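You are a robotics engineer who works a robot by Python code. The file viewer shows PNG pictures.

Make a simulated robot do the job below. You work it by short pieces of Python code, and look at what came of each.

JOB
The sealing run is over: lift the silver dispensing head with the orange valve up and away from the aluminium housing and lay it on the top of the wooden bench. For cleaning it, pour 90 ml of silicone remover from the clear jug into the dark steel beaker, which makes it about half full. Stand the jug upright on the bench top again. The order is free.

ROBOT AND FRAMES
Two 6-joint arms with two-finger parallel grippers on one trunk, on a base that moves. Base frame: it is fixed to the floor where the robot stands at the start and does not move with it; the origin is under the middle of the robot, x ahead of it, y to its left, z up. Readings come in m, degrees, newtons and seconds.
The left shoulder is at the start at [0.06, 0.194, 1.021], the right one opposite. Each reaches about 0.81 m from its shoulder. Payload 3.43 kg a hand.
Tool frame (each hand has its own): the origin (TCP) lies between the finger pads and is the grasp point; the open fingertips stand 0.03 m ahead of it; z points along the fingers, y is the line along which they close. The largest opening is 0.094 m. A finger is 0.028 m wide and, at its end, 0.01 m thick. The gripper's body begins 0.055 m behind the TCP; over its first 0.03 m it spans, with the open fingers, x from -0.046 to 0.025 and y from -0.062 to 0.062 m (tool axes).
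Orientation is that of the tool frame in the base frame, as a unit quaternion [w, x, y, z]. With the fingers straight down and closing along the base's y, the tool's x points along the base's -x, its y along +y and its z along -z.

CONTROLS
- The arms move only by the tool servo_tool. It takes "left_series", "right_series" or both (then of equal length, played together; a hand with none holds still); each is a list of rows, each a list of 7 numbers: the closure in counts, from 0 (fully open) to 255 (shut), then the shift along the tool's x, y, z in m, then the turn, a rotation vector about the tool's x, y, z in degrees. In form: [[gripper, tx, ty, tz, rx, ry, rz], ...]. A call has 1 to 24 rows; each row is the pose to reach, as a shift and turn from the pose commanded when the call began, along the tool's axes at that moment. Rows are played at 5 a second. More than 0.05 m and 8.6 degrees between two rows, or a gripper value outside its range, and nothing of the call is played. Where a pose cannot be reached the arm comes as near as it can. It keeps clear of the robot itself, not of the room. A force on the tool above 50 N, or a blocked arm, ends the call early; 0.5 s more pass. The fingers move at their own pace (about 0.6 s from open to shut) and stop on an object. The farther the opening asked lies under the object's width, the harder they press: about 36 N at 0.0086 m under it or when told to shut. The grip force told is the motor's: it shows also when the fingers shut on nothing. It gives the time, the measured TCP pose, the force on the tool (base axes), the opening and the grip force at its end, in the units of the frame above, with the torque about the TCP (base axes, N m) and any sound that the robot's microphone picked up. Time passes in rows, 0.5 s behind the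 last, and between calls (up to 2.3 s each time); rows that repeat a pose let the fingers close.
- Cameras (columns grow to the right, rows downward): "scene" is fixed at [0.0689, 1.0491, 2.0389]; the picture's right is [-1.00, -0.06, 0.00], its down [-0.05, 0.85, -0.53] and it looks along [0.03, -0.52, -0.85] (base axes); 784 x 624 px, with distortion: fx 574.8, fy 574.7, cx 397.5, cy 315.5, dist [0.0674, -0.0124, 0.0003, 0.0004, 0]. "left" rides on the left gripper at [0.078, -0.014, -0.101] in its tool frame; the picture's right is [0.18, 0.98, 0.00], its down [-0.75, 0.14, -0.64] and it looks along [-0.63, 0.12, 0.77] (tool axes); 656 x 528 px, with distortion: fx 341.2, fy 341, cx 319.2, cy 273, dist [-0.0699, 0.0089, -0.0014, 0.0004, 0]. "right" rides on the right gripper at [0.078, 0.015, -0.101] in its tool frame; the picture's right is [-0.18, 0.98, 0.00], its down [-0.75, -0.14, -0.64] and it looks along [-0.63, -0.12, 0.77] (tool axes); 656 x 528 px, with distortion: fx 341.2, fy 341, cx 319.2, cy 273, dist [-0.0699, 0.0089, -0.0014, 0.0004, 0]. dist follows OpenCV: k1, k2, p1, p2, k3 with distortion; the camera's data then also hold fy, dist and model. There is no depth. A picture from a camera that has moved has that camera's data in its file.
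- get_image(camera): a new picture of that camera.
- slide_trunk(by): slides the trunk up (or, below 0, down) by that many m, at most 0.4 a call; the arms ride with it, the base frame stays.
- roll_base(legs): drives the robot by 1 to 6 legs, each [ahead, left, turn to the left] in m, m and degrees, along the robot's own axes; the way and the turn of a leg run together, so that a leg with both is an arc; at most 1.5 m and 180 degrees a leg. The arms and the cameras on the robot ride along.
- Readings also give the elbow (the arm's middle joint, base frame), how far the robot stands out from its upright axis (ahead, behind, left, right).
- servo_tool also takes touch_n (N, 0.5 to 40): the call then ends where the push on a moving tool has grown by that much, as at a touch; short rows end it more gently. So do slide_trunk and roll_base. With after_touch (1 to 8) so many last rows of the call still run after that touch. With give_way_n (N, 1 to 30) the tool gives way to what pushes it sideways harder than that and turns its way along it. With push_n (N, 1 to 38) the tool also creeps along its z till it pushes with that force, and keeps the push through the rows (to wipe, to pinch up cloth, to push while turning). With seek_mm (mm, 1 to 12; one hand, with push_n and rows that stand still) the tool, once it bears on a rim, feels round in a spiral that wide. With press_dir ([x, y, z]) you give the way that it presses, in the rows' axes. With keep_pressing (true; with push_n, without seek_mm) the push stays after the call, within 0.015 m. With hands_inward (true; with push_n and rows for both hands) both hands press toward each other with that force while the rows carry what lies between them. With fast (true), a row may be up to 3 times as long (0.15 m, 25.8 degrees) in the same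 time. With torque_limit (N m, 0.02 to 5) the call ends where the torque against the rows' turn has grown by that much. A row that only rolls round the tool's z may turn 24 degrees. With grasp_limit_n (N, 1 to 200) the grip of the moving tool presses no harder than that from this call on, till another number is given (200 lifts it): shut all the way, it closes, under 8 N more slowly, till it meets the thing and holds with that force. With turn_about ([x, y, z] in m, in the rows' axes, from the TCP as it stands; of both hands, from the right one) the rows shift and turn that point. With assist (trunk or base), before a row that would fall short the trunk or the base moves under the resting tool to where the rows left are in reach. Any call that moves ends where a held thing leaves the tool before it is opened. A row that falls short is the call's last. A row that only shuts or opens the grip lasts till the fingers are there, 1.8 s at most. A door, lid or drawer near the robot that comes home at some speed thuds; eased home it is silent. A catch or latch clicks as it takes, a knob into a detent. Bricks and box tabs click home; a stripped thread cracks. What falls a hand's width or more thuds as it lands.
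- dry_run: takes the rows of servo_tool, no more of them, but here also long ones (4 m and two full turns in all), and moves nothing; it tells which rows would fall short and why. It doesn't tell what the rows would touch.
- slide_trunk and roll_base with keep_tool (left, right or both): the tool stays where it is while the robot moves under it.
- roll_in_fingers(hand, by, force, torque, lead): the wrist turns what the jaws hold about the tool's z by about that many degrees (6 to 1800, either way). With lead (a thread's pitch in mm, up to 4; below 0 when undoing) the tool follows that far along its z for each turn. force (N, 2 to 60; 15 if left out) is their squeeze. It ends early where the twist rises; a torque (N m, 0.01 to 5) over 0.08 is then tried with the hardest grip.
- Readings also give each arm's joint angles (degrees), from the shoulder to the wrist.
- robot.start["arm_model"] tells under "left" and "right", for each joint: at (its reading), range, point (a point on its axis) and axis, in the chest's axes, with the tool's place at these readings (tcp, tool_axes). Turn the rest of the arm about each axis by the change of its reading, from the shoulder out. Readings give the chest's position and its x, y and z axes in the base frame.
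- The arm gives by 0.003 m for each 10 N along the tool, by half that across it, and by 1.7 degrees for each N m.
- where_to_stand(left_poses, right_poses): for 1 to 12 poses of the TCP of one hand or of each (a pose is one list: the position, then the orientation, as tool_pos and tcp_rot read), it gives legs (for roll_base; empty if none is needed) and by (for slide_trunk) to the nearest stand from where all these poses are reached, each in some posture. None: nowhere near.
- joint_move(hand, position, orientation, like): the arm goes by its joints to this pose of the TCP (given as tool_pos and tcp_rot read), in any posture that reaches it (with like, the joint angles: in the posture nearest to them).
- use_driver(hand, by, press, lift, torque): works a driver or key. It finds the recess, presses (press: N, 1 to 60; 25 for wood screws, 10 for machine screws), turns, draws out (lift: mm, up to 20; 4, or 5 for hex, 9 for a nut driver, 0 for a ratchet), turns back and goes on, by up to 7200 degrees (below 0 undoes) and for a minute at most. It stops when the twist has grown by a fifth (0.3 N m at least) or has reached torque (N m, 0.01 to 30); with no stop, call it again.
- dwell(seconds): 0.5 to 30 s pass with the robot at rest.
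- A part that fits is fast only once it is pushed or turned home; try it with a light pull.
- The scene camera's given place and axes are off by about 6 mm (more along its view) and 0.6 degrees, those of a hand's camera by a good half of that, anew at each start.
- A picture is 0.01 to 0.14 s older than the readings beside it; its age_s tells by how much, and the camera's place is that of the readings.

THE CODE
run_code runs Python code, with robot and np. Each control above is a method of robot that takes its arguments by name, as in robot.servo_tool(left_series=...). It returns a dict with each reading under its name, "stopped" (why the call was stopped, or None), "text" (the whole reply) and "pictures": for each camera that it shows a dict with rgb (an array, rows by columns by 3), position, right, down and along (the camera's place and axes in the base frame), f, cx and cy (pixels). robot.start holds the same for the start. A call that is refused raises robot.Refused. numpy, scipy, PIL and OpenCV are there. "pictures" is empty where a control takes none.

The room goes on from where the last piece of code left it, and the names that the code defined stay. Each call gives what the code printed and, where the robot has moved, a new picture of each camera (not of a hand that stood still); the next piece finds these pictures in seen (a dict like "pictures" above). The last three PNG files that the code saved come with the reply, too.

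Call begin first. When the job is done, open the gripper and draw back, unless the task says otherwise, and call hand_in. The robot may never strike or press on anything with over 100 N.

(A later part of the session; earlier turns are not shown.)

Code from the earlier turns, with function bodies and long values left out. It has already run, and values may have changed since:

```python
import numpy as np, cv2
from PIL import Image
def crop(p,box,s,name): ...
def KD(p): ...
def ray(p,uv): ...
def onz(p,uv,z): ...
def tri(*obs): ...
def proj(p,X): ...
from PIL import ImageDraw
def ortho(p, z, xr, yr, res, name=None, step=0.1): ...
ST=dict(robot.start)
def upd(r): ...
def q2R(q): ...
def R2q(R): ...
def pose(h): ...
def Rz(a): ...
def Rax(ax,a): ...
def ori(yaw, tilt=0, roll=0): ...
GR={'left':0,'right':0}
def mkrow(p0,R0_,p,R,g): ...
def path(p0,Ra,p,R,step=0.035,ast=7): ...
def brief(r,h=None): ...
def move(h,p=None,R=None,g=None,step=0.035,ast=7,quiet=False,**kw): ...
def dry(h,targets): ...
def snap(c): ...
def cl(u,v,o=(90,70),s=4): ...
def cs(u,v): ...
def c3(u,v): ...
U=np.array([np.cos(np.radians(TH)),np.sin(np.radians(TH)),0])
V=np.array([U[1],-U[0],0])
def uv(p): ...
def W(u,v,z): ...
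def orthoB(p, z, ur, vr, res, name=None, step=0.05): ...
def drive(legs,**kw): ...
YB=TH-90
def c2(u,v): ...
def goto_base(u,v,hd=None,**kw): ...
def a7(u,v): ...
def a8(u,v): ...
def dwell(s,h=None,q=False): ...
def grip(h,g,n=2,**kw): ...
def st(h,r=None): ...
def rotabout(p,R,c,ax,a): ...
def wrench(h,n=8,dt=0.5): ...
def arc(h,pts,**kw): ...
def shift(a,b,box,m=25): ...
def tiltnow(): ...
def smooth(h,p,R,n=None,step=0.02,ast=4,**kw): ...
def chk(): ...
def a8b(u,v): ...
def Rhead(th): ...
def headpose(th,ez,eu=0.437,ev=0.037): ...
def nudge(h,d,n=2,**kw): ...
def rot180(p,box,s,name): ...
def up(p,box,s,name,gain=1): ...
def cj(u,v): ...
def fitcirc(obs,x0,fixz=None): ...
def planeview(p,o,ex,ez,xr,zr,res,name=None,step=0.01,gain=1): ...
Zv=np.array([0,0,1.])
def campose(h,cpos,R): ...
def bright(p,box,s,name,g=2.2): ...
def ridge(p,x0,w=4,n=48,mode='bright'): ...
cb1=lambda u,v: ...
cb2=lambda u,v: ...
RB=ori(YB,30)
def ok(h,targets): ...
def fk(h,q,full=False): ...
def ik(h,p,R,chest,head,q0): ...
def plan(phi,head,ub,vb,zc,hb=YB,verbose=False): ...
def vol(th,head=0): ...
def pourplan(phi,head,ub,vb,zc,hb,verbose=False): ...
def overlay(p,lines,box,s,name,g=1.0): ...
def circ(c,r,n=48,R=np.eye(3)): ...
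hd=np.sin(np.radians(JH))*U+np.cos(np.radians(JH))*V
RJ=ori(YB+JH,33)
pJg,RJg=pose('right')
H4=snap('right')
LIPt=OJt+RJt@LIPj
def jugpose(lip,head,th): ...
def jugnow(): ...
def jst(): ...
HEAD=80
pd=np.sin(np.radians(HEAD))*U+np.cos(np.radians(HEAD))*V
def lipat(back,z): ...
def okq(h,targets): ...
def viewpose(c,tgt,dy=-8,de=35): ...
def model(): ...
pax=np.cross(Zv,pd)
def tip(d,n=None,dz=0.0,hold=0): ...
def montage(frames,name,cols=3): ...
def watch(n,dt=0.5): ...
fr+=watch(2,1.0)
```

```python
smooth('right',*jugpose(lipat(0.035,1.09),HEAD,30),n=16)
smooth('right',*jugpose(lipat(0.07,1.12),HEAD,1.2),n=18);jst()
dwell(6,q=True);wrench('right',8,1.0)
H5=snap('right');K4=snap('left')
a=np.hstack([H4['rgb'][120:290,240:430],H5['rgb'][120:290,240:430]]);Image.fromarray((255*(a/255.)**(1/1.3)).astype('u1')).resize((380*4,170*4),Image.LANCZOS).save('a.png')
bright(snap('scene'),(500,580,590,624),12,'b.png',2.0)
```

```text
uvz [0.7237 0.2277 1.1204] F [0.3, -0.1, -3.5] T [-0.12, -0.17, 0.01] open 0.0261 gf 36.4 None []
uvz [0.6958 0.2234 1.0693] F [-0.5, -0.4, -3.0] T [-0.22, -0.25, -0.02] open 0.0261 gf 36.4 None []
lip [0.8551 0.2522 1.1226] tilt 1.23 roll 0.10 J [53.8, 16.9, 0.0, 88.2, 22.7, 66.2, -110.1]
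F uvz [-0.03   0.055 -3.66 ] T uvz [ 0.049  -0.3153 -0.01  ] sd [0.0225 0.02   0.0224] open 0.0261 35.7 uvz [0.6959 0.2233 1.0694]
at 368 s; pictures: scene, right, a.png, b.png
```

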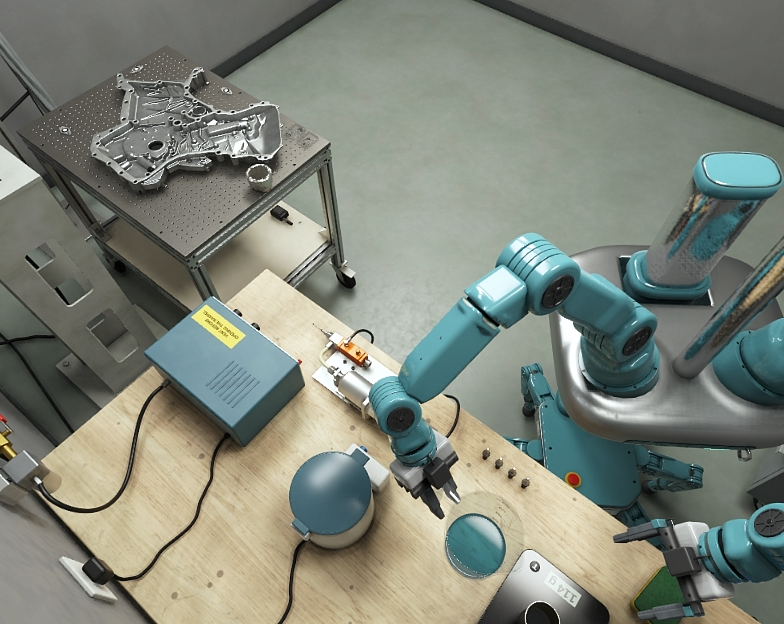

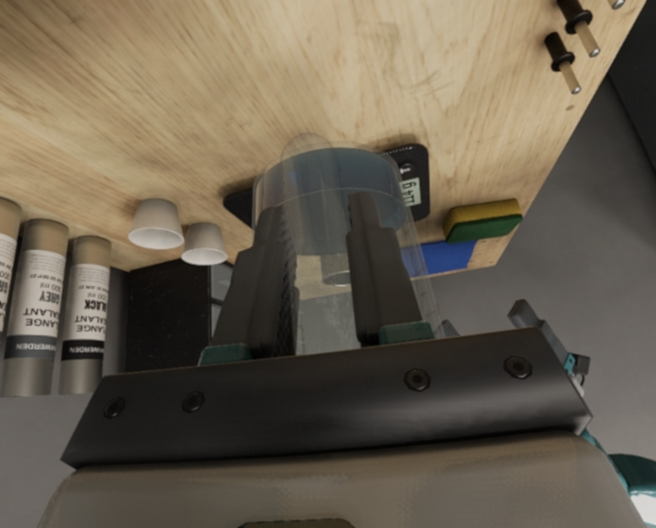

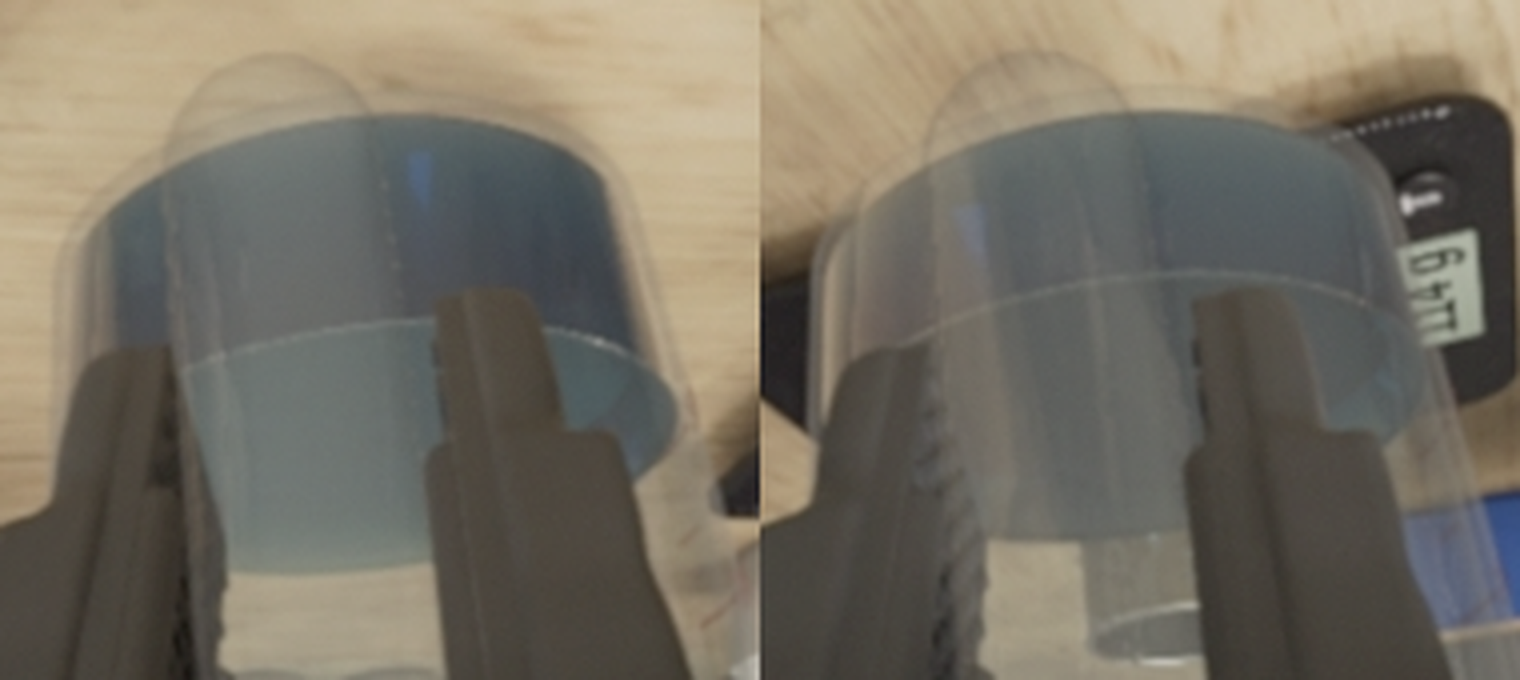

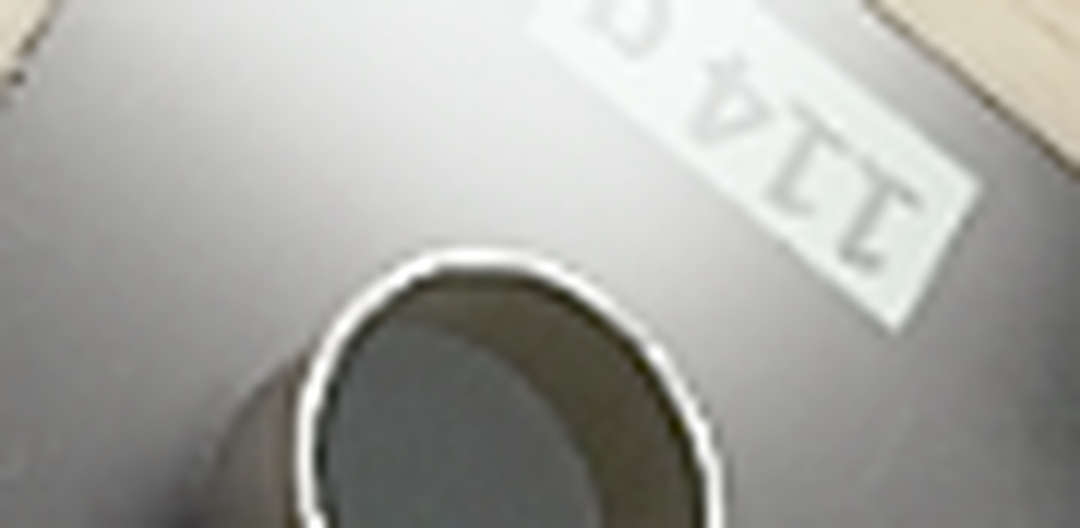

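```python
ch=lambda u,v: cl(u,v,(240,120),4)
def levelfit(p,o,Rj,pts):
    out=[]
    for pt in pts:
        oo,d=ray(p,pt);a=Rj.T@(oo-o);b=Rj.T@d
        # cone r=0.0474+0.069*(z-0.003)
        k=0.069;r0=0.0474-k*0.003
        A=b[0]**2+b[1]**2-(k*b[2])**2;B=2*(a[0]*b[0]+a[1]*b[1]-(r0+k*a[2])*k*b[2]);C=a[0]**2+a[1]**2-(r0+k*a[2])**2
        t=np.roots([A,B,C]);t=np.sort(t.real);out.append([(a+tt*b)[2] for tt in t])
    return np.array(out)
o,Rj=jugnow()
b4_=levelfit(H5,o,Rj,[ch(390,114),ch(390,322),ch(300,334),ch(320,572)]);a4_=levelfit(H5,o,Rj,[ch(390,112),ch(390,273),ch(300,286),ch(320,539)])
print(b4_,a4_)
dn=(b4_[1,0]-a4_[1,0]+b4_[2,0]-a4_[2,0])/2-(b4_[0,0]-a4_[0,0]);df=b4_[3,1]-a4_[3,1]-(b4_[0,0]-a4_[0,0])
print('drop near, far',dn,df,'ml',(dn+df)/2*np.pi*0.0497**2*1e6)
Sx=snap('scene');cq=lambda u,v: cl(u,v,(500,580),12)
rs=fitcirc([(Sx,[cq(*a) for a in [(308,450),(345,330),(470,258),(600,300),(690,410),(715,500)]])],[0.925,0.27,1.0065,0.026],fixz=1.0065)
for a in [(420,322),(500,352),(560,410),(600,490)]:
    oo,d=ray(Sx,cq(*a));zs=np.linspace(0.92,1.0,161)
    e=[np.hypot(*(uv(oo+d*(z-oo[2])/d[2])[:2]-rs[:2]))-(rs[3]-0.001-(1.0065-z)*0.015) for z in zs];print(zs[np.argmin(np.abs(e))])
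```

```text
[[ 0.0028 -0.0603]
 [ 0.0374 -0.013 ]
 [ 0.0375 -0.013 ]
 [ 0.0717  0.0388]] [[ 0.0024 -0.0608]
 [ 0.0297 -0.0239]
 [ 0.0301 -0.0239]
 [ 0.0673  0.0319]]
drop near, far 0.007186064247639998 0.006524757568133033 ml 53.19810242929147
circle [0.9307 0.2692 1.0065 0.0261] rms px 0.029311703576406143
0.9480000000000001
0.9500000000000001
0.9510000000000001
0.9520000000000001
at 368 s; pictures: none, as the robot has not moved
```

```python
smooth('right',*jugpose(lipat(0.035,1.09),HEAD,30),n=18)
smooth('right',*jugpose(lipat(0.010,1.04),HEAD,48),n=16)
smooth('right',*jugpose(lipat(0.004,1.023),HEAD,59),n=16);dwell(1.5,q=True);lip,th=jst()
d=lipat(0.004,1.021)-W(*lip)
if np.linalg.norm(d)>0.0012: nudge('right',d,2)
lip,th=jst();fr=watch(1)
tip(63.3-th,n=10);lip,th=jst();fr+=watch(1)
if np.hypot(lip[0]-0.919,lip[1]-0.2635)<0.004:
    tip(65.7-th,n=12);fr+=watch(4)
montage(fr,'a.png')
```

```text
uvz [0.7242 0.228  1.1184] F [-0.3, 0.9, -4.2] T [-0.15, -0.15, 0.03] open 0.0261 gf 36.0 None []
uvz [0.7654 0.2355 1.1217] F [0.0, 0.8, -3.1] T [-0.1, -0.09, -0.03] open 0.0261 gf 35.5 None []
uvz [0.7891 0.2394 1.1324] F [0.4, -0.8, -3.5] T [-0.04, -0.05, 0.02] open 0.0261 gf 36.0 None []
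lip [0.9188 0.2619 1.0231] tilt 59.16 roll 0.14 J [13.6, 27.5, 0.0, 71.4, -40.1, 92.1, -52.6]
uvz [0.7888 0.2398 1.1296] F [0.3, 0.3, -2.6] T [-0.06, -0.06, -0.01] open 0.0261 gf 36.0 None []
lip [0.918  0.2624 1.0207] tilt 59.16 roll 0.14 J [13.7, 27.6, 0.0, 71.6, -40.1, 91.8, -52.4]
t 384.5 lip [0.9187 0.2624 1.0196] tilt 63.40 roll 0.51 J [11.6, 30.6, 0.0, 67.3, -42.8, 97.1, -52.2]
lip [0.9187 0.2624 1.0196] tilt 63.40 roll 0.51 J [11.6, 30.6, 0.0, 67.3, -42.8, 97.1, -52.2]
t 387.8 lip [0.9178 0.2632 1.0208] tilt 65.45 roll 0.13 J [10.5, 31.9, 0.0, 65.3, -44.4, 99.4, -51.8]
at 392 s; pictures: scene, right, a.png
```

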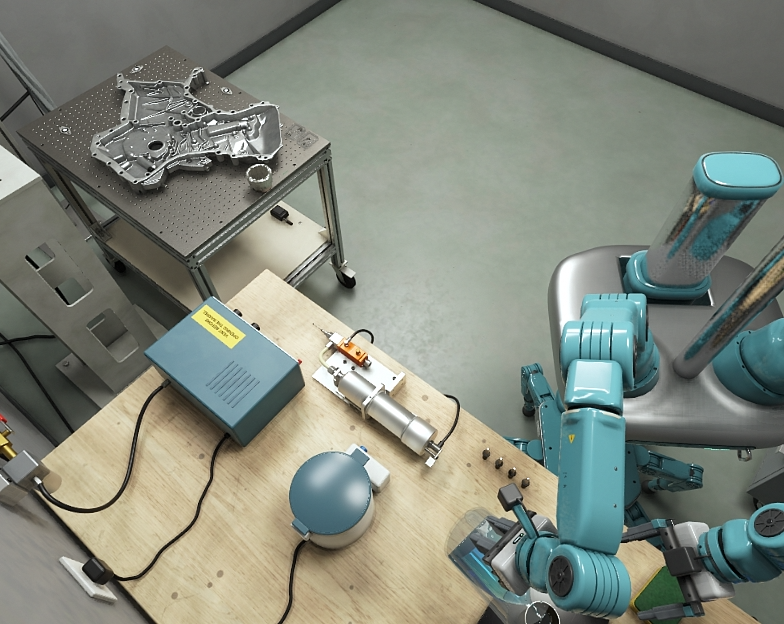

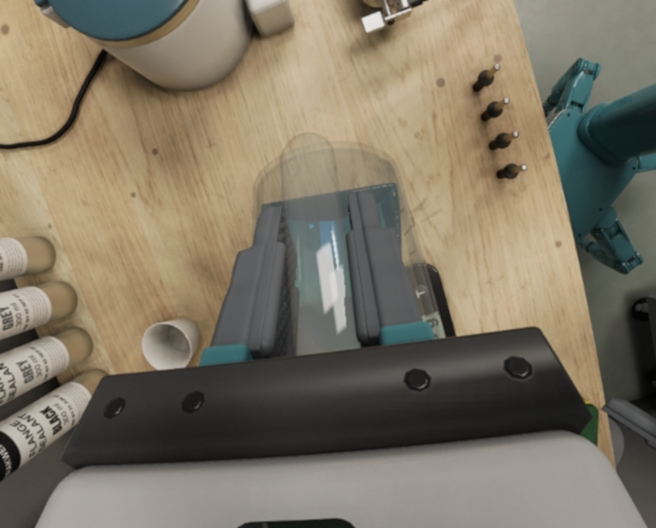

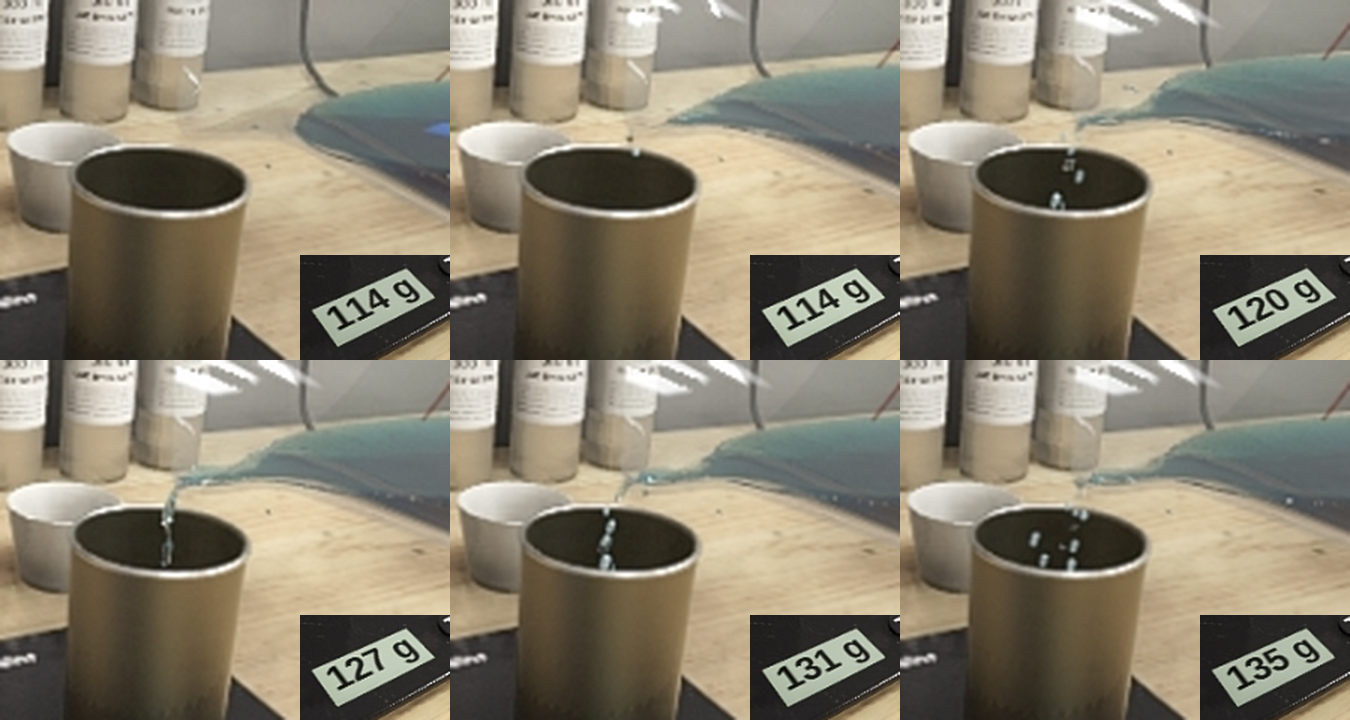

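```python
fr=watch(1);tip(0.4,n=1);fr+=watch(2);montage(fr,'a.png')
```

```text
t 396.3 lip [0.9174 0.2641 1.0193] tilt 66.30 roll 0.09 J [10.1, 32.4, 0.0, 64.7, -45.0, 100.2, -51.7]
at 398 s; pictures: scene, a.png
```

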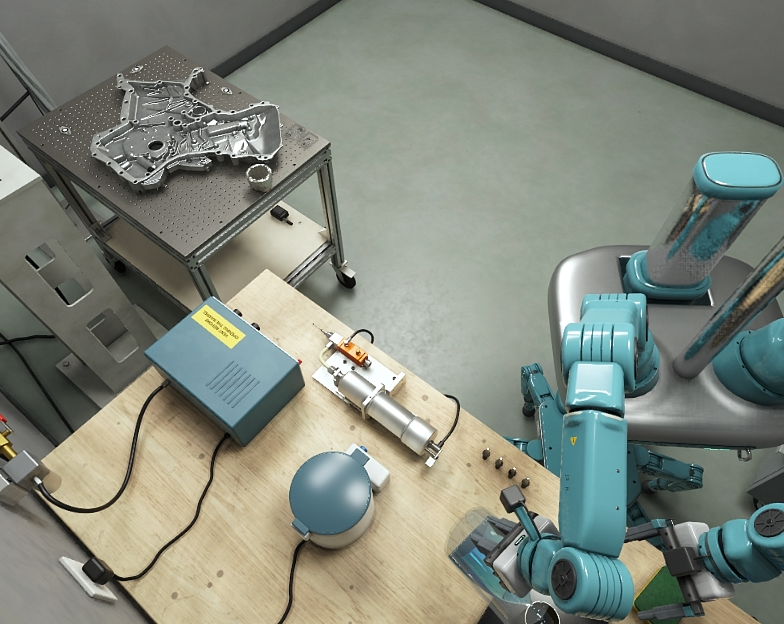

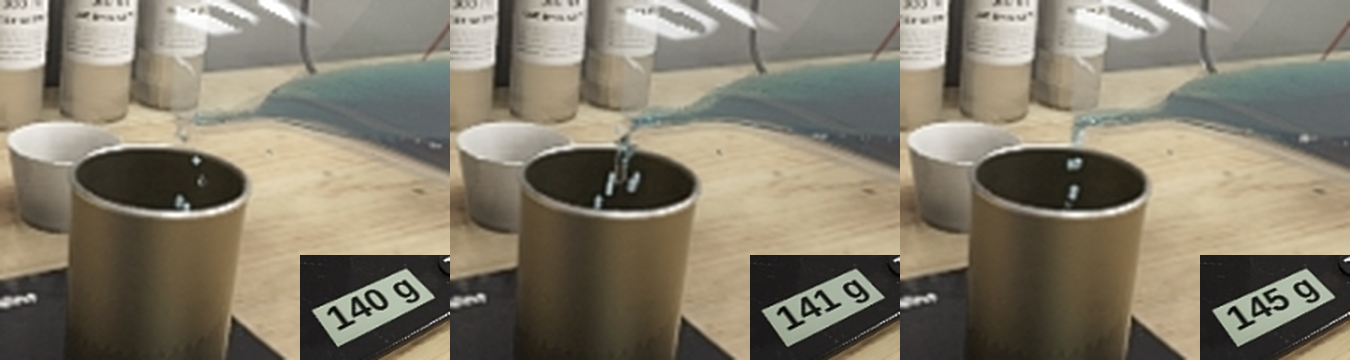

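```python
r=tip(-7,n=4,dz=0.004);fr=watch(3,1.0);montage(fr,'a.png')
```

```text
t 402.7 lip [0.9174 0.2652 1.024 ] tilt 59.25 roll 0.07 J [13.6, 28.0, 0.0, 70.2, -40.1, 92.6, -53.0]
at 406 s; pictures: scene, right, a.png
```

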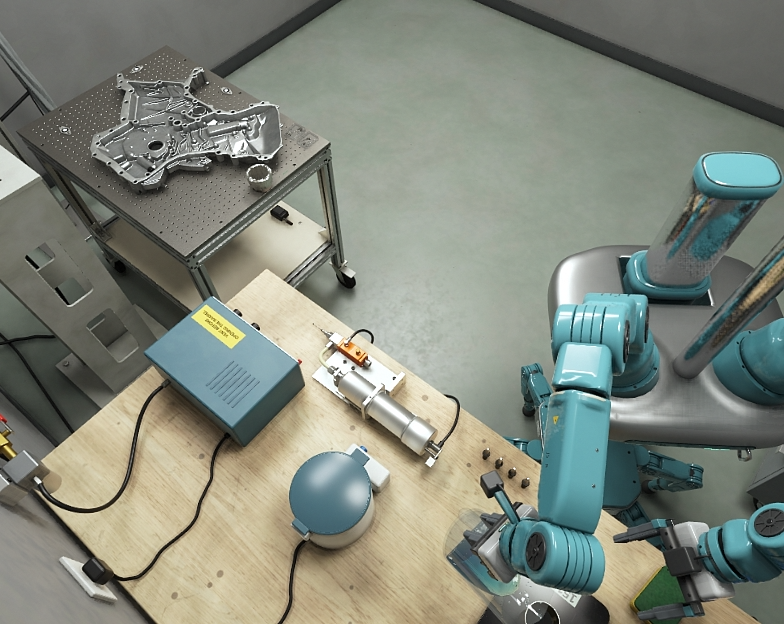

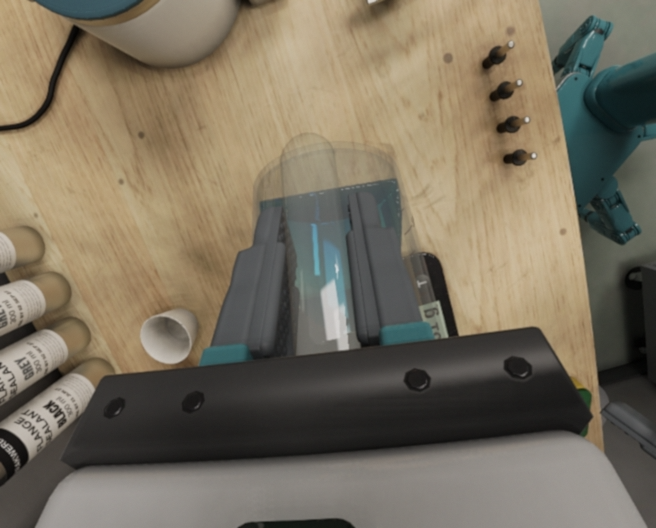

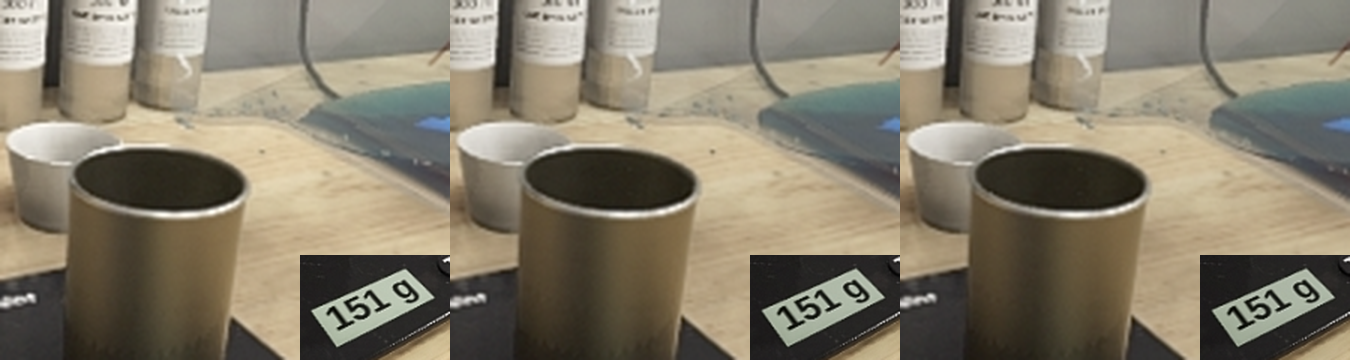

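```python
smooth('right',*jugpose(lipat(0.010,1.045),HEAD,46),n=10);dwell(1.5,q=True)
smooth('right',*jugpose(lipat(0.035,1.09),HEAD,28),n=14)
smooth('right',*jugpose(lipat(0.06,1.14),HEAD,0.5),n=18);jst()
Rput=Rax(np.cross(Zv,hd),-0.8)@RJg
smooth('right',pJg+[0,0,0.105],Rput,n=24);jst()
move('left',W(1.03,0.06,1.24),quiet=True);st('left')
r=upd(robot.slide_trunk(by=-0.09));st('right',r);st('left',r)
wrench('right',2);jst()
```

```text
uvz [0.765  0.2336 1.121 ] F [-0.5, -0.3, -2.7] T [-0.11, -0.09, -0.05] open 0.0261 gf 36.6 None []
uvz [0.7213 0.2267 1.1158] F [-0.1, 0.1, -2.4] T [-0.14, -0.19, 0.01] open 0.0261 gf 35.7 None []
uvz [0.7053 0.2266 1.0827] F [-0.2, 0.1, -3.6] T [-0.23, -0.19, -0.04] open 0.0261 gf 36.8 None []
lip [0.8642 0.2555 1.1373] tilt 0.79 roll 0.28 J [52.1, 15.9, 0.0, 87.2, 22.7, 67.6, -107.6]
uvz [0.703  0.1709 1.0933] F [0.7, 0.4, -4.2] T [-0.27, 0.09, 0.0] open 0.0261 gf 36.0 None []
lip [0.7556 0.3229 1.1499] tilt 0.08 roll 0.10 J [47.0, -9.5, 0.0, 125.6, 15.8, 21.2, -49.4]
uvz [1.031  0.0617 1.2399] F [1.1, -0.4, 0.5] T [0.02, 0.02, -0.02] open 0.0941 gf 0.0 None []
uvz [0.7018 0.1709 1.0034] F [0.1, 0.2, -2.8] T [-0.28, 0.07, -0.01] open 0.0261 gf 36.0 None []
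uvz [1.0313 0.0624 1.149 ] F [-0.5, 0.5, -0.9] T [0.01, 0.0, 0.01] open 0.0941 gf 0.2 None []
F uvz [ 0.076  0.038 -3.34 ] T uvz [ 0.2746 -0.0968  0.    ] sd [0.0034 0.0221 0.02  ] open 0.0261 36.0 uvz [0.7014 0.1725 1.003 ]
lip [0.7539 0.3244 1.0596] tilt 0.08 roll 0.10 J [46.9, -9.4, 0.0, 125.6, 15.8, 21.2, -49.4]
at 427 s; pictures: scene, right, left
```

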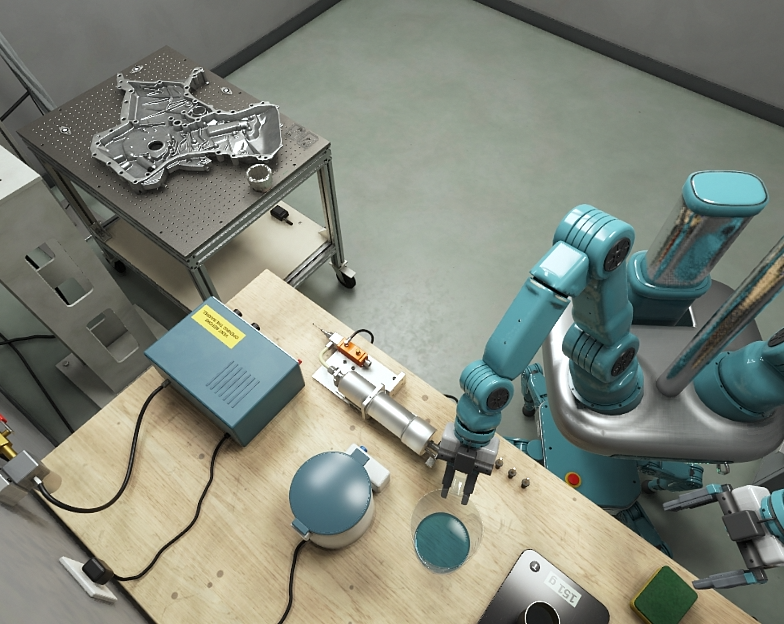

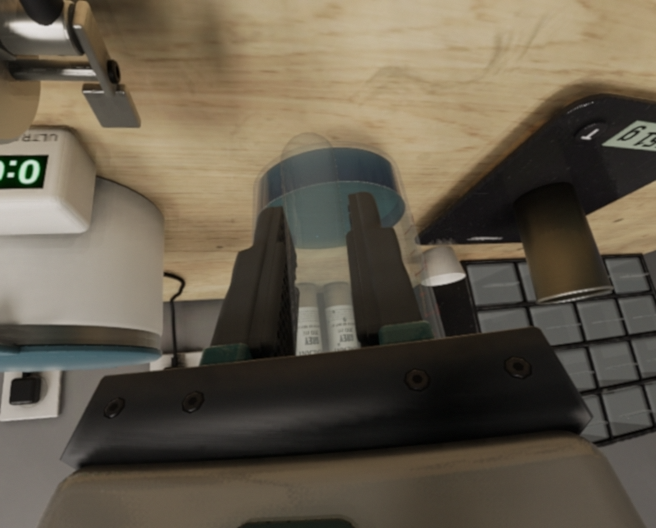

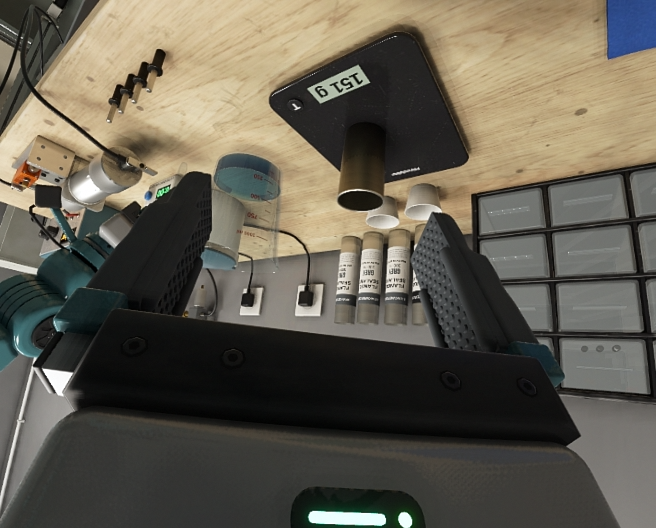

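```python
p0,Ra=pose('right')
r=move('right',p0+[0,0,-0.022],Ra,step=0.001,touch_n=2.0,quiet=True);st('right',r)
F,T=wrench('right',2)
for i in range(5):
    if F[2]>-1.2: break
    nudge('right',[0,0,-0.001]);F,T=wrench('right',2)
if F[2]>-1.2:
    r=grip('right',133,4);wrench('right',2)
    p0,Ra=pose('right')
    r=move('right',p0-0.11*RJ[:,2],Ra,step=0.008,touch_n=3,quiet=True);st('right',r)
```

```text
right pos [-0.023, 0.7463, 0.9866] q [0.235, -0.576, 0.763, 0.177] F [-0.9, 0.7, -2.0] T [-0.16, 0.07, 0.01] open 0.0261 gf 36.0 J [48.0, -7.6, 0.0, 127.4, 21.6, 18.1, -56.0]
  t 431.3 stopped stopped in row 20 (right hand): the force on the tool changed by as much as was asked; the commanded pose now lies on the row's line, as far along as the tool got | ["right joints allow a turn about the tool's z of: [230.0, -120.0]", 'robot x, y, heading: [-0.4988, 0.4024, 90.2]', 'chest position: [-0.4979, 0.4033, 1.0227]', "stopped in row 20 (right hand): the force on the tool changed by as much as was asked; the commanded pose now lies on the row's line, as far along as the tool got"]
uvz [0.7021 0.1707 0.9866] F [-0.9, 0.7, -2.0] T [-0.16, 0.07, 0.01] open 0.0261 gf 36.0 stopped in row 20 (right hand): the force on the tool changed by as much as was asked; the commanded pose now lies on the row's line, as far along as the tool got ["stopped in row 20 (right hand): the force on the tool changed by as much as was asked; the commanded pose now lies on the row's line, as far along as the tool got"]
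F uvz [ 0.3035  0.5572 -1.645 ] T uvz [ 0.1803 -0.0483  0.045 ] sd [0.007  0.0012 0.005 ] open 0.0261 36.2 uvz [0.7021 0.1707 0.9866]
uvz [0.7021 0.1707 0.9866] F [0.1, 0.3, -2.2] T [-0.2, 0.07, 0.02] open 0.0261 gf 36.7 None []
F uvz [ 0.3433  0.069  -1.285 ] T uvz [ 0.171  -0.0355  0.005 ] sd [0.0197 0.0105 0.025 ] open 0.0261 36.2 uvz [0.7021 0.1707 0.9866]
uvz [0.7031 0.1706 0.9854] F [0.5, 0.5, 2.3] T [0.04, -0.03, -0.05] open 0.0261 gf 36.3 None []
F uvz [-1.1925  0.92    2.645 ] T uvz [-0.0655 -0.0577 -0.09  ] sd [0.0005 0.018  0.02  ] open 0.0261 35.6 uvz [0.7031 0.1705 0.9854]
right pos [-0.0245, 0.7453, 0.9853] q [0.24, -0.573, 0.763, 0.18] F [-0.8, 0.1, 0.0] T [-0.01, -0.01, -0.01] open 0.0454 gf 0.1 J [48.4, -7.8, 0.0, 128.1, 24.7, 17.4, -59.0]
  t 437.7 stopped None | ["right joints allow a turn about the tool's z of: [230.0, -120.0]", 'robot x, y, heading: [-0.4988, 0.4024, 90.2]', 'chest position: [-0.4979, 0.4031, 1.0228]']
F uvz [-0.266 -0.081 -0.05 ] T uvz [-0.0151  0.0046 -0.015 ] sd [0.0012 0.007  0.005 ] open 0.0454 0.0 uvz [0.7028 0.1691 0.9852]
uvz [0.6818 0.1134 1.0775] F [-0.2, 0.3, 0.3] T [0.02, -0.04, 0.0] open 0.0454 gf 0.2 None []
at 444 s; pictures: scene, right
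```

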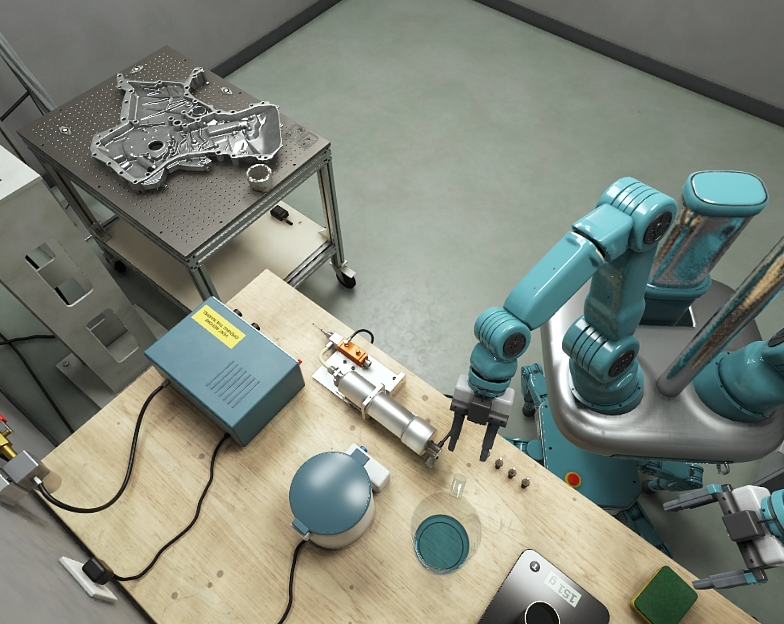

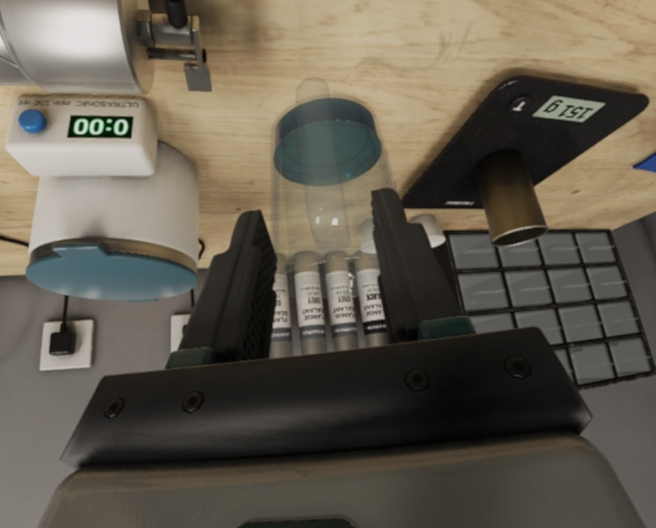

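```python
move('right',W(0.68,0.06,1.22),ori(YB+20,20),g=0,quiet=True);st('right')
move('left',W(1.08,0.0,1.22),ori(YB,25),quiet=True);st('left')
r=drive([[0,0,float(YB-ST['robot x, y, heading'][2])]])
r=goto_base(0.75,-0.41)
st('left');st('right')
t1=campose('left',W(0.93,0.215,1.20),ori(YB,8));print(uv(t1[0]))
print(okq('left',[(W(0.92,0.1,1.16),ori(YB,20)),t1]))
t1=campose('left',W(0.925,0.20,1.15),ori(YB,15));print(uv(t1[0]))
print(okq('left',[(W(0.92,0.1,1.16),ori(YB,20)),t1]))
```

```text
uvz [0.6799 0.0637 1.2185] F [1.0, 0.5, 0.0] T [-0.05, -0.04, 0.01] open 0.0938 gf 0.0 None []
uvz [ 1.0812 -0.001   1.2213] F [0.5, -0.3, 0.0] T [0.01, 0.0, 0.01] open 0.0941 gf 0.0 None []
None [-0.4976, 0.4032, 54.4] [ 0.8905 -0.3838] [0.475, 0.305, 0.353, 0.496] []
None [-0.3995, 0.3064, 54.6] [ 0.7545 -0.4059] [0.475, 0.312, 0.354, 0.496] []
uvz [0.6804 0.0136 1.2211] F [0.1, -1.1, -0.6] T [0.0, 0.0, 0.03] open 0.0941 gf 0.0 None []
uvz [ 0.3182 -0.1704  1.2179] F [-0.4, 0.0, 0.1] T [0.01, 0.0, 0.03] open 0.0938 gf 0.0 None []
[0.944  0.3063 1.1108]
left hand would fall short: row 2 (row 2: the arm is stretched; short by 0.09 m and 5.0 degrees; no clear posture reaches the last pose from here; it does with the base 0.2 m ahead and 0.0 to the left; with assist the robot looks for a place from which the rows are in reach)
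[0.939  0.3015 1.0726]
left hand would fall short: row 2 (row 2: the arm is stretched; short by 0.053 m and 1.0 degrees; no clear posture reaches the last pose from here; it does with the base 0.1 m ahead and 0.0 to the left; it does with the tool turned by [24.0, -17.0, 0.0] degrees about the base axes; with assist the robot looks for a place from which the rows are in reach)
at 456 s; pictures: scene, right, left
```

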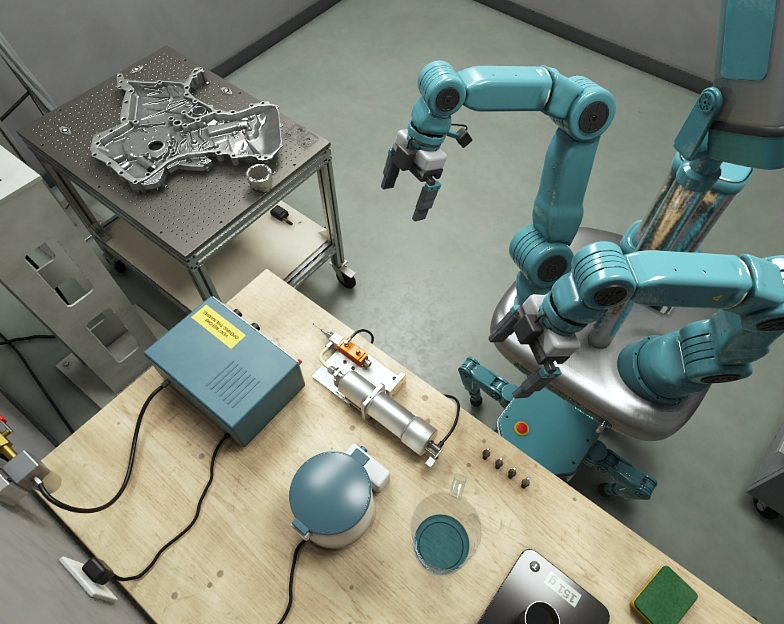

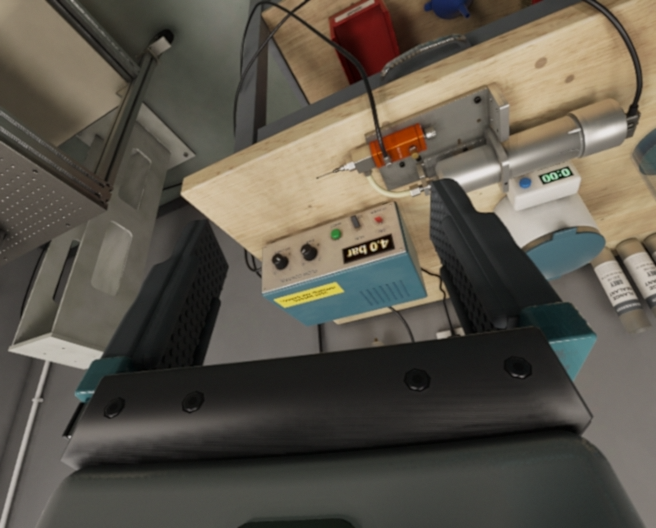

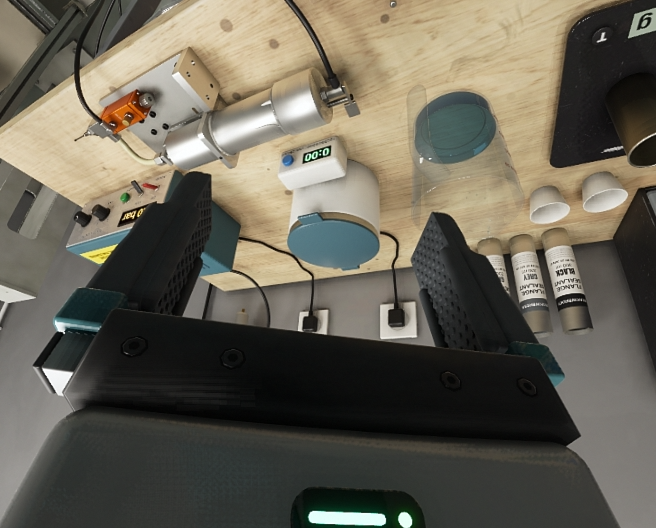

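```python
pk=W(0.9235,0.2645,0.982)
T=[(W(0.92,0.12,1.15),RB),(pk-0.09*RB[:,2],RB),(pk,RB)]
if ok('left',T):
    move('left',*T[0],quiet=True);K5=snap('left')
    move('left',*T[1],step=0.02,quiet=True);K6=snap('left')
    r=move('left',pk,RB,step=0.006,touch_n=2.5,quiet=True);st('left',r)
    e=pk-pose('left')[0]
    if not r['stopped'] and np.linalg.norm(e)>0.0015: nudge('left',e,2)
    bright(K5,(130,0,500,260),3,'a.png',1.6)
```

```text
every row is in reach
uvz [0.9264 0.2606 0.9839] F [0.6, -0.6, 0.1] T [0.04, 0.02, -0.03] open 0.0941 gf 0.1 None []
uvz [0.9229 0.2664 0.9817] F [-1.0, -0.3, 0.5] T [-0.01, -0.03, -0.02] open 0.0941 gf 0.0 None []
at 466 s; pictures: scene, left, a.png
```

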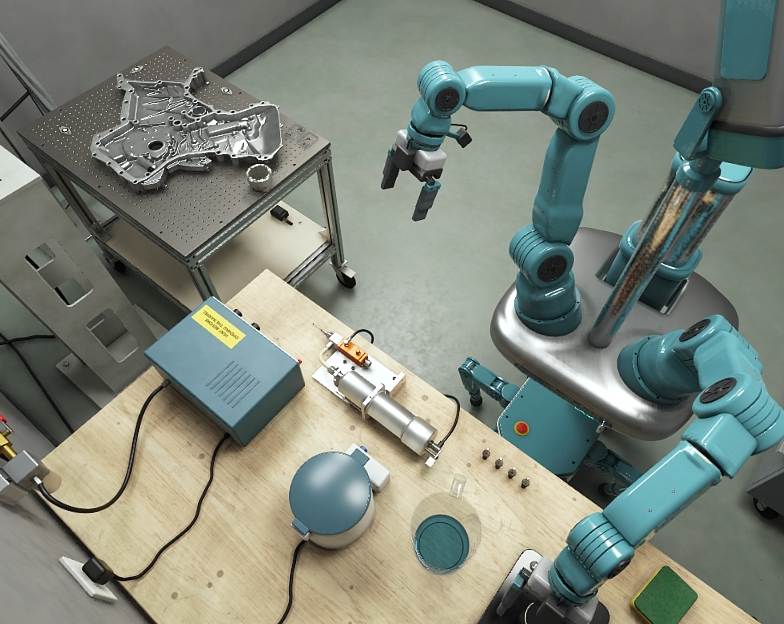

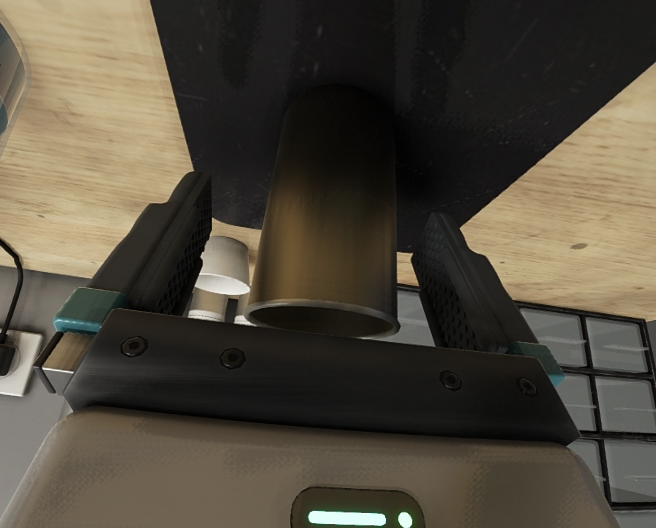

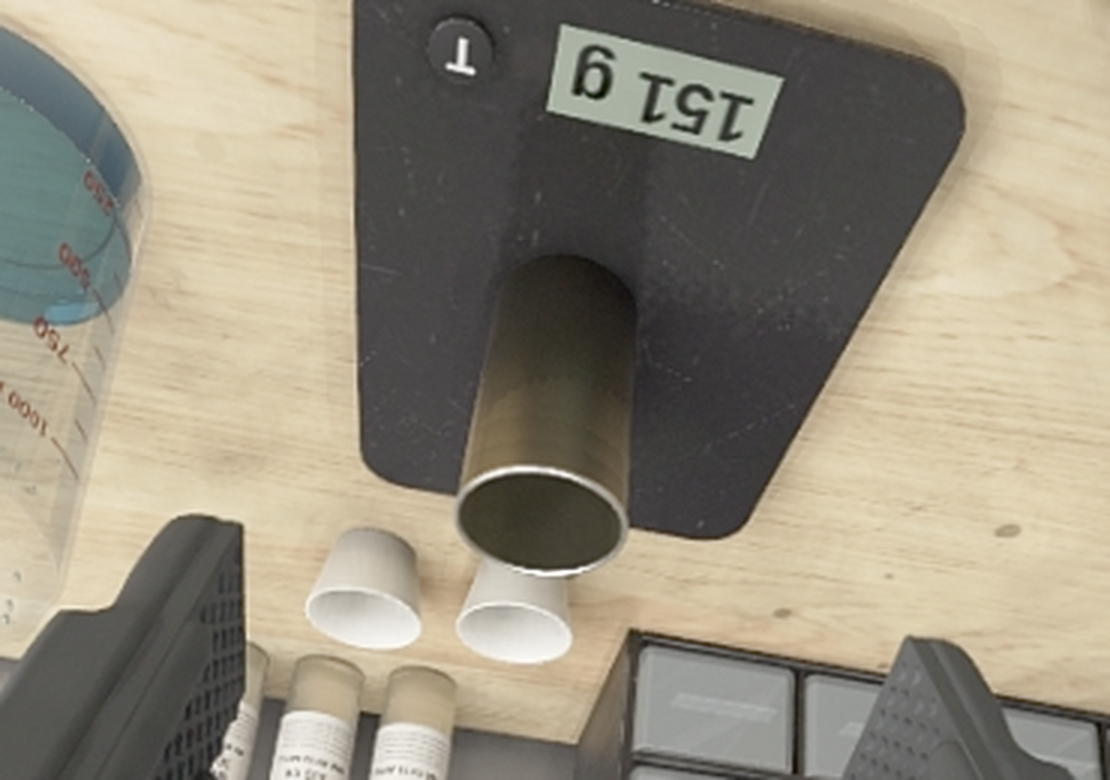

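```python
nudge('left',0.002*U-0.001*V,2)
r=grip('left',170,7,grasp_limit_n=15)
pk2,Rk=pose('left');print(uv(pk2))
if 0.05<ST['left_opening']<0.06:
    smooth('left',pk2+[0,0,0.025],Rk,n=10);F,T=wrench('left',3)
    if F[2]<-1.1:
        smooth('left',W(0.935,0.105,uv(pk2)[2]+0.022),Rk,n=24)
        smooth('left',W(0.935,0.105,0.975),Rk,n=12)
        r=move('left',W(0.935,0.105,0.958),Rk,step=0.001,touch_n=1.5,quiet=True);st('left',r)
        F,T=wrench('left',3)
```

```text
uvz [0.9251 0.2648 0.9823] F [0.0, 0.0, -0.2] T [0.02, 0.0, -0.01] open 0.0941 gf 0.1 None []
left pos [-0.1502, 0.9517, 0.9806] q [0.23, -0.443, 0.859, 0.117] F [-0.6, 0.2, 0.0] T [0.0, 0.03, 0.01] open 0.0552 gf 13.8 J [-7.2, 43.5, 0.0, 71.0, -32.8, 41.2, 22.4]
  t 470.2 stopped None | ["left joints allow a turn about the tool's z of: [190.0, -150.0]", 'robot x, y, heading: [-0.3994, 0.3062, 54.6]', 'chest position: [-0.3998, 0.3022, 1.0228]']
[0.9247 0.2646 0.9806]
uvz [0.9233 0.2654 1.0074] F [0.7, -0.3, -1.5] T [-0.03, 0.0, -0.01] open 0.0552 gf 14.2 None []
F uvz [-0.177  -0.0133 -1.68  ] T uvz [-0.0054  0.0039 -0.0067] sd [0.0231 0.0275 0.0094] open 0.0552 13.4 uvz [0.9236 0.2654 1.0071]
uvz [0.9347 0.1037 1.0031] F [0.1, -0.2, -1.8] T [0.01, 0.01, 0.03] open 0.0552 gf 13.7 None []
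uvz [0.9356 0.1054 0.9746] F [0.7, -1.0, -1.3] T [0.02, 0.0, -0.01] open 0.0552 gf 14.1 None []
left pos [-0.2491, 0.8289, 0.9638] q [0.23, -0.442, 0.859, 0.117] F [-0.5, 0.4, -1.7] T [-0.01, 0.04, 0.02] open 0.0552 gf 14.3 J [-8.0, 19.1, 0.0, 117.5, -57.4, 25.5, 51.8]
  t 484.9 stopped stopped in row 14 (left hand): the force on the tool changed by as much as was asked; the commanded pose now lies on the row's line, as far along as the tool got | ["left joints allow a turn about the tool's z of: [220.0, -120.0]", 'robot x, y, heading: [-0.3994, 0.3062, 54.6]', 'chest position: [-0.3981, 0.302, 1.0232]', "stopped in row 14 (left hand): the force on the tool changed by as much as was asked; the commanded pose now lies on the row's line, as far along as the tool got"]
uvz [0.9343 0.1072 0.9638] F [-0.5, 0.4, -1.7] T [-0.01, 0.04, 0.02] open 0.0552 gf 14.3 stopped in row 14 (left hand): the force on the tool changed by as much as was asked; the commanded pose now lies on the row's line, as far along as the tool got ["stopped in row 14 (left hand): the force on the tool changed by as much as was asked; the commanded pose now lies on the row's line, as far along as the tool got"]
F uvz [ 0.0264 -0.0146 -1.2633] T uvz [ 0.0024 -0.0139  0.    ] sd [0.0309 0.0176 0.0163] open 0.0552 14.1 uvz [0.9343 0.1074 0.9634]
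at 486 s; pictures: scene, left
```

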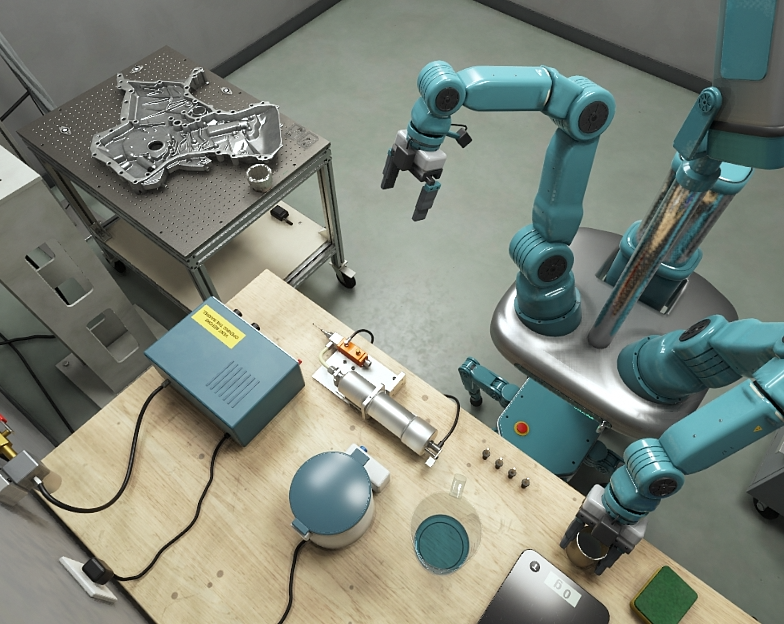

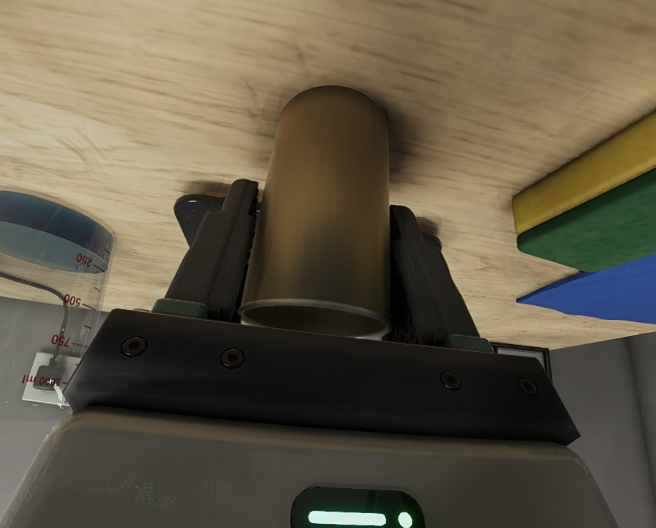

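```python
for i in range(3):
    nudge('left',[0,0,-0.0008]);F,T=wrench('left',2)
    if F[2]>-0.5: break
if F[2]>-0.5:
    r=grip('left',0,4)
    p0,Ra=pose('left')
    move('left',p0-0.09*Ra[:,2],step=0.012,quiet=True)
    move('left',W(0.935,0.07,1.11),quiet=True)
    t1=campose('left',W(0.935,0.10,1.19),ori(YB-80,-12));t2=campose('left',W(0.975,0.09,1.14),ori(YB-80,3))
    if ok('left',[(t1[0]+[0,0,0.03],t1[1]),t1,t2]):
        move('left',t1[0]+[0,0,0.03],t1[1],quiet=True);move('left',*t1,quiet=True);B4=snap('left')
        move('left',*t2,quiet=True);B5=snap('left')
        bright(B4,(216,0,396,180),5,'a.png',1.8);bright(B5,(212,0,392,180),5,'b.png',1.8)
```

```text
uvz [0.9343 0.1076 0.9634] F [0.3, 0.9, 1.4] T [0.0, 0.02, -0.04] open 0.0552 gf 14.1 None []
F uvz [0.0056 0.8544 2.59  ] T uvz [-0.0093  0.0128  0.015 ] sd [0.007  0.0012 0.005 ] open 0.0552 14.1 uvz [0.9342 0.1075 0.9633]
left pos [-0.2489, 0.8291, 0.9634] q [0.229, -0.443, 0.859, 0.118] F [1.3, 0.8, 0.2] T [-0.03, 0.0, 0.01] open 0.0934 gf 0.0 J [-7.9, 19.2, 0.0, 117.5, -57.5, 25.4, 51.9]
  t 489.6 stopped None | ["left joints allow a turn about the tool's z of: [220.0, -120.0]", 'robot x, y, heading: [-0.3994, 0.3062, 54.6]', 'chest position: [-0.3981, 0.3018, 1.0233]']
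every row is in reach
at 497 s; pictures: scene, left, a.png, b.png
```

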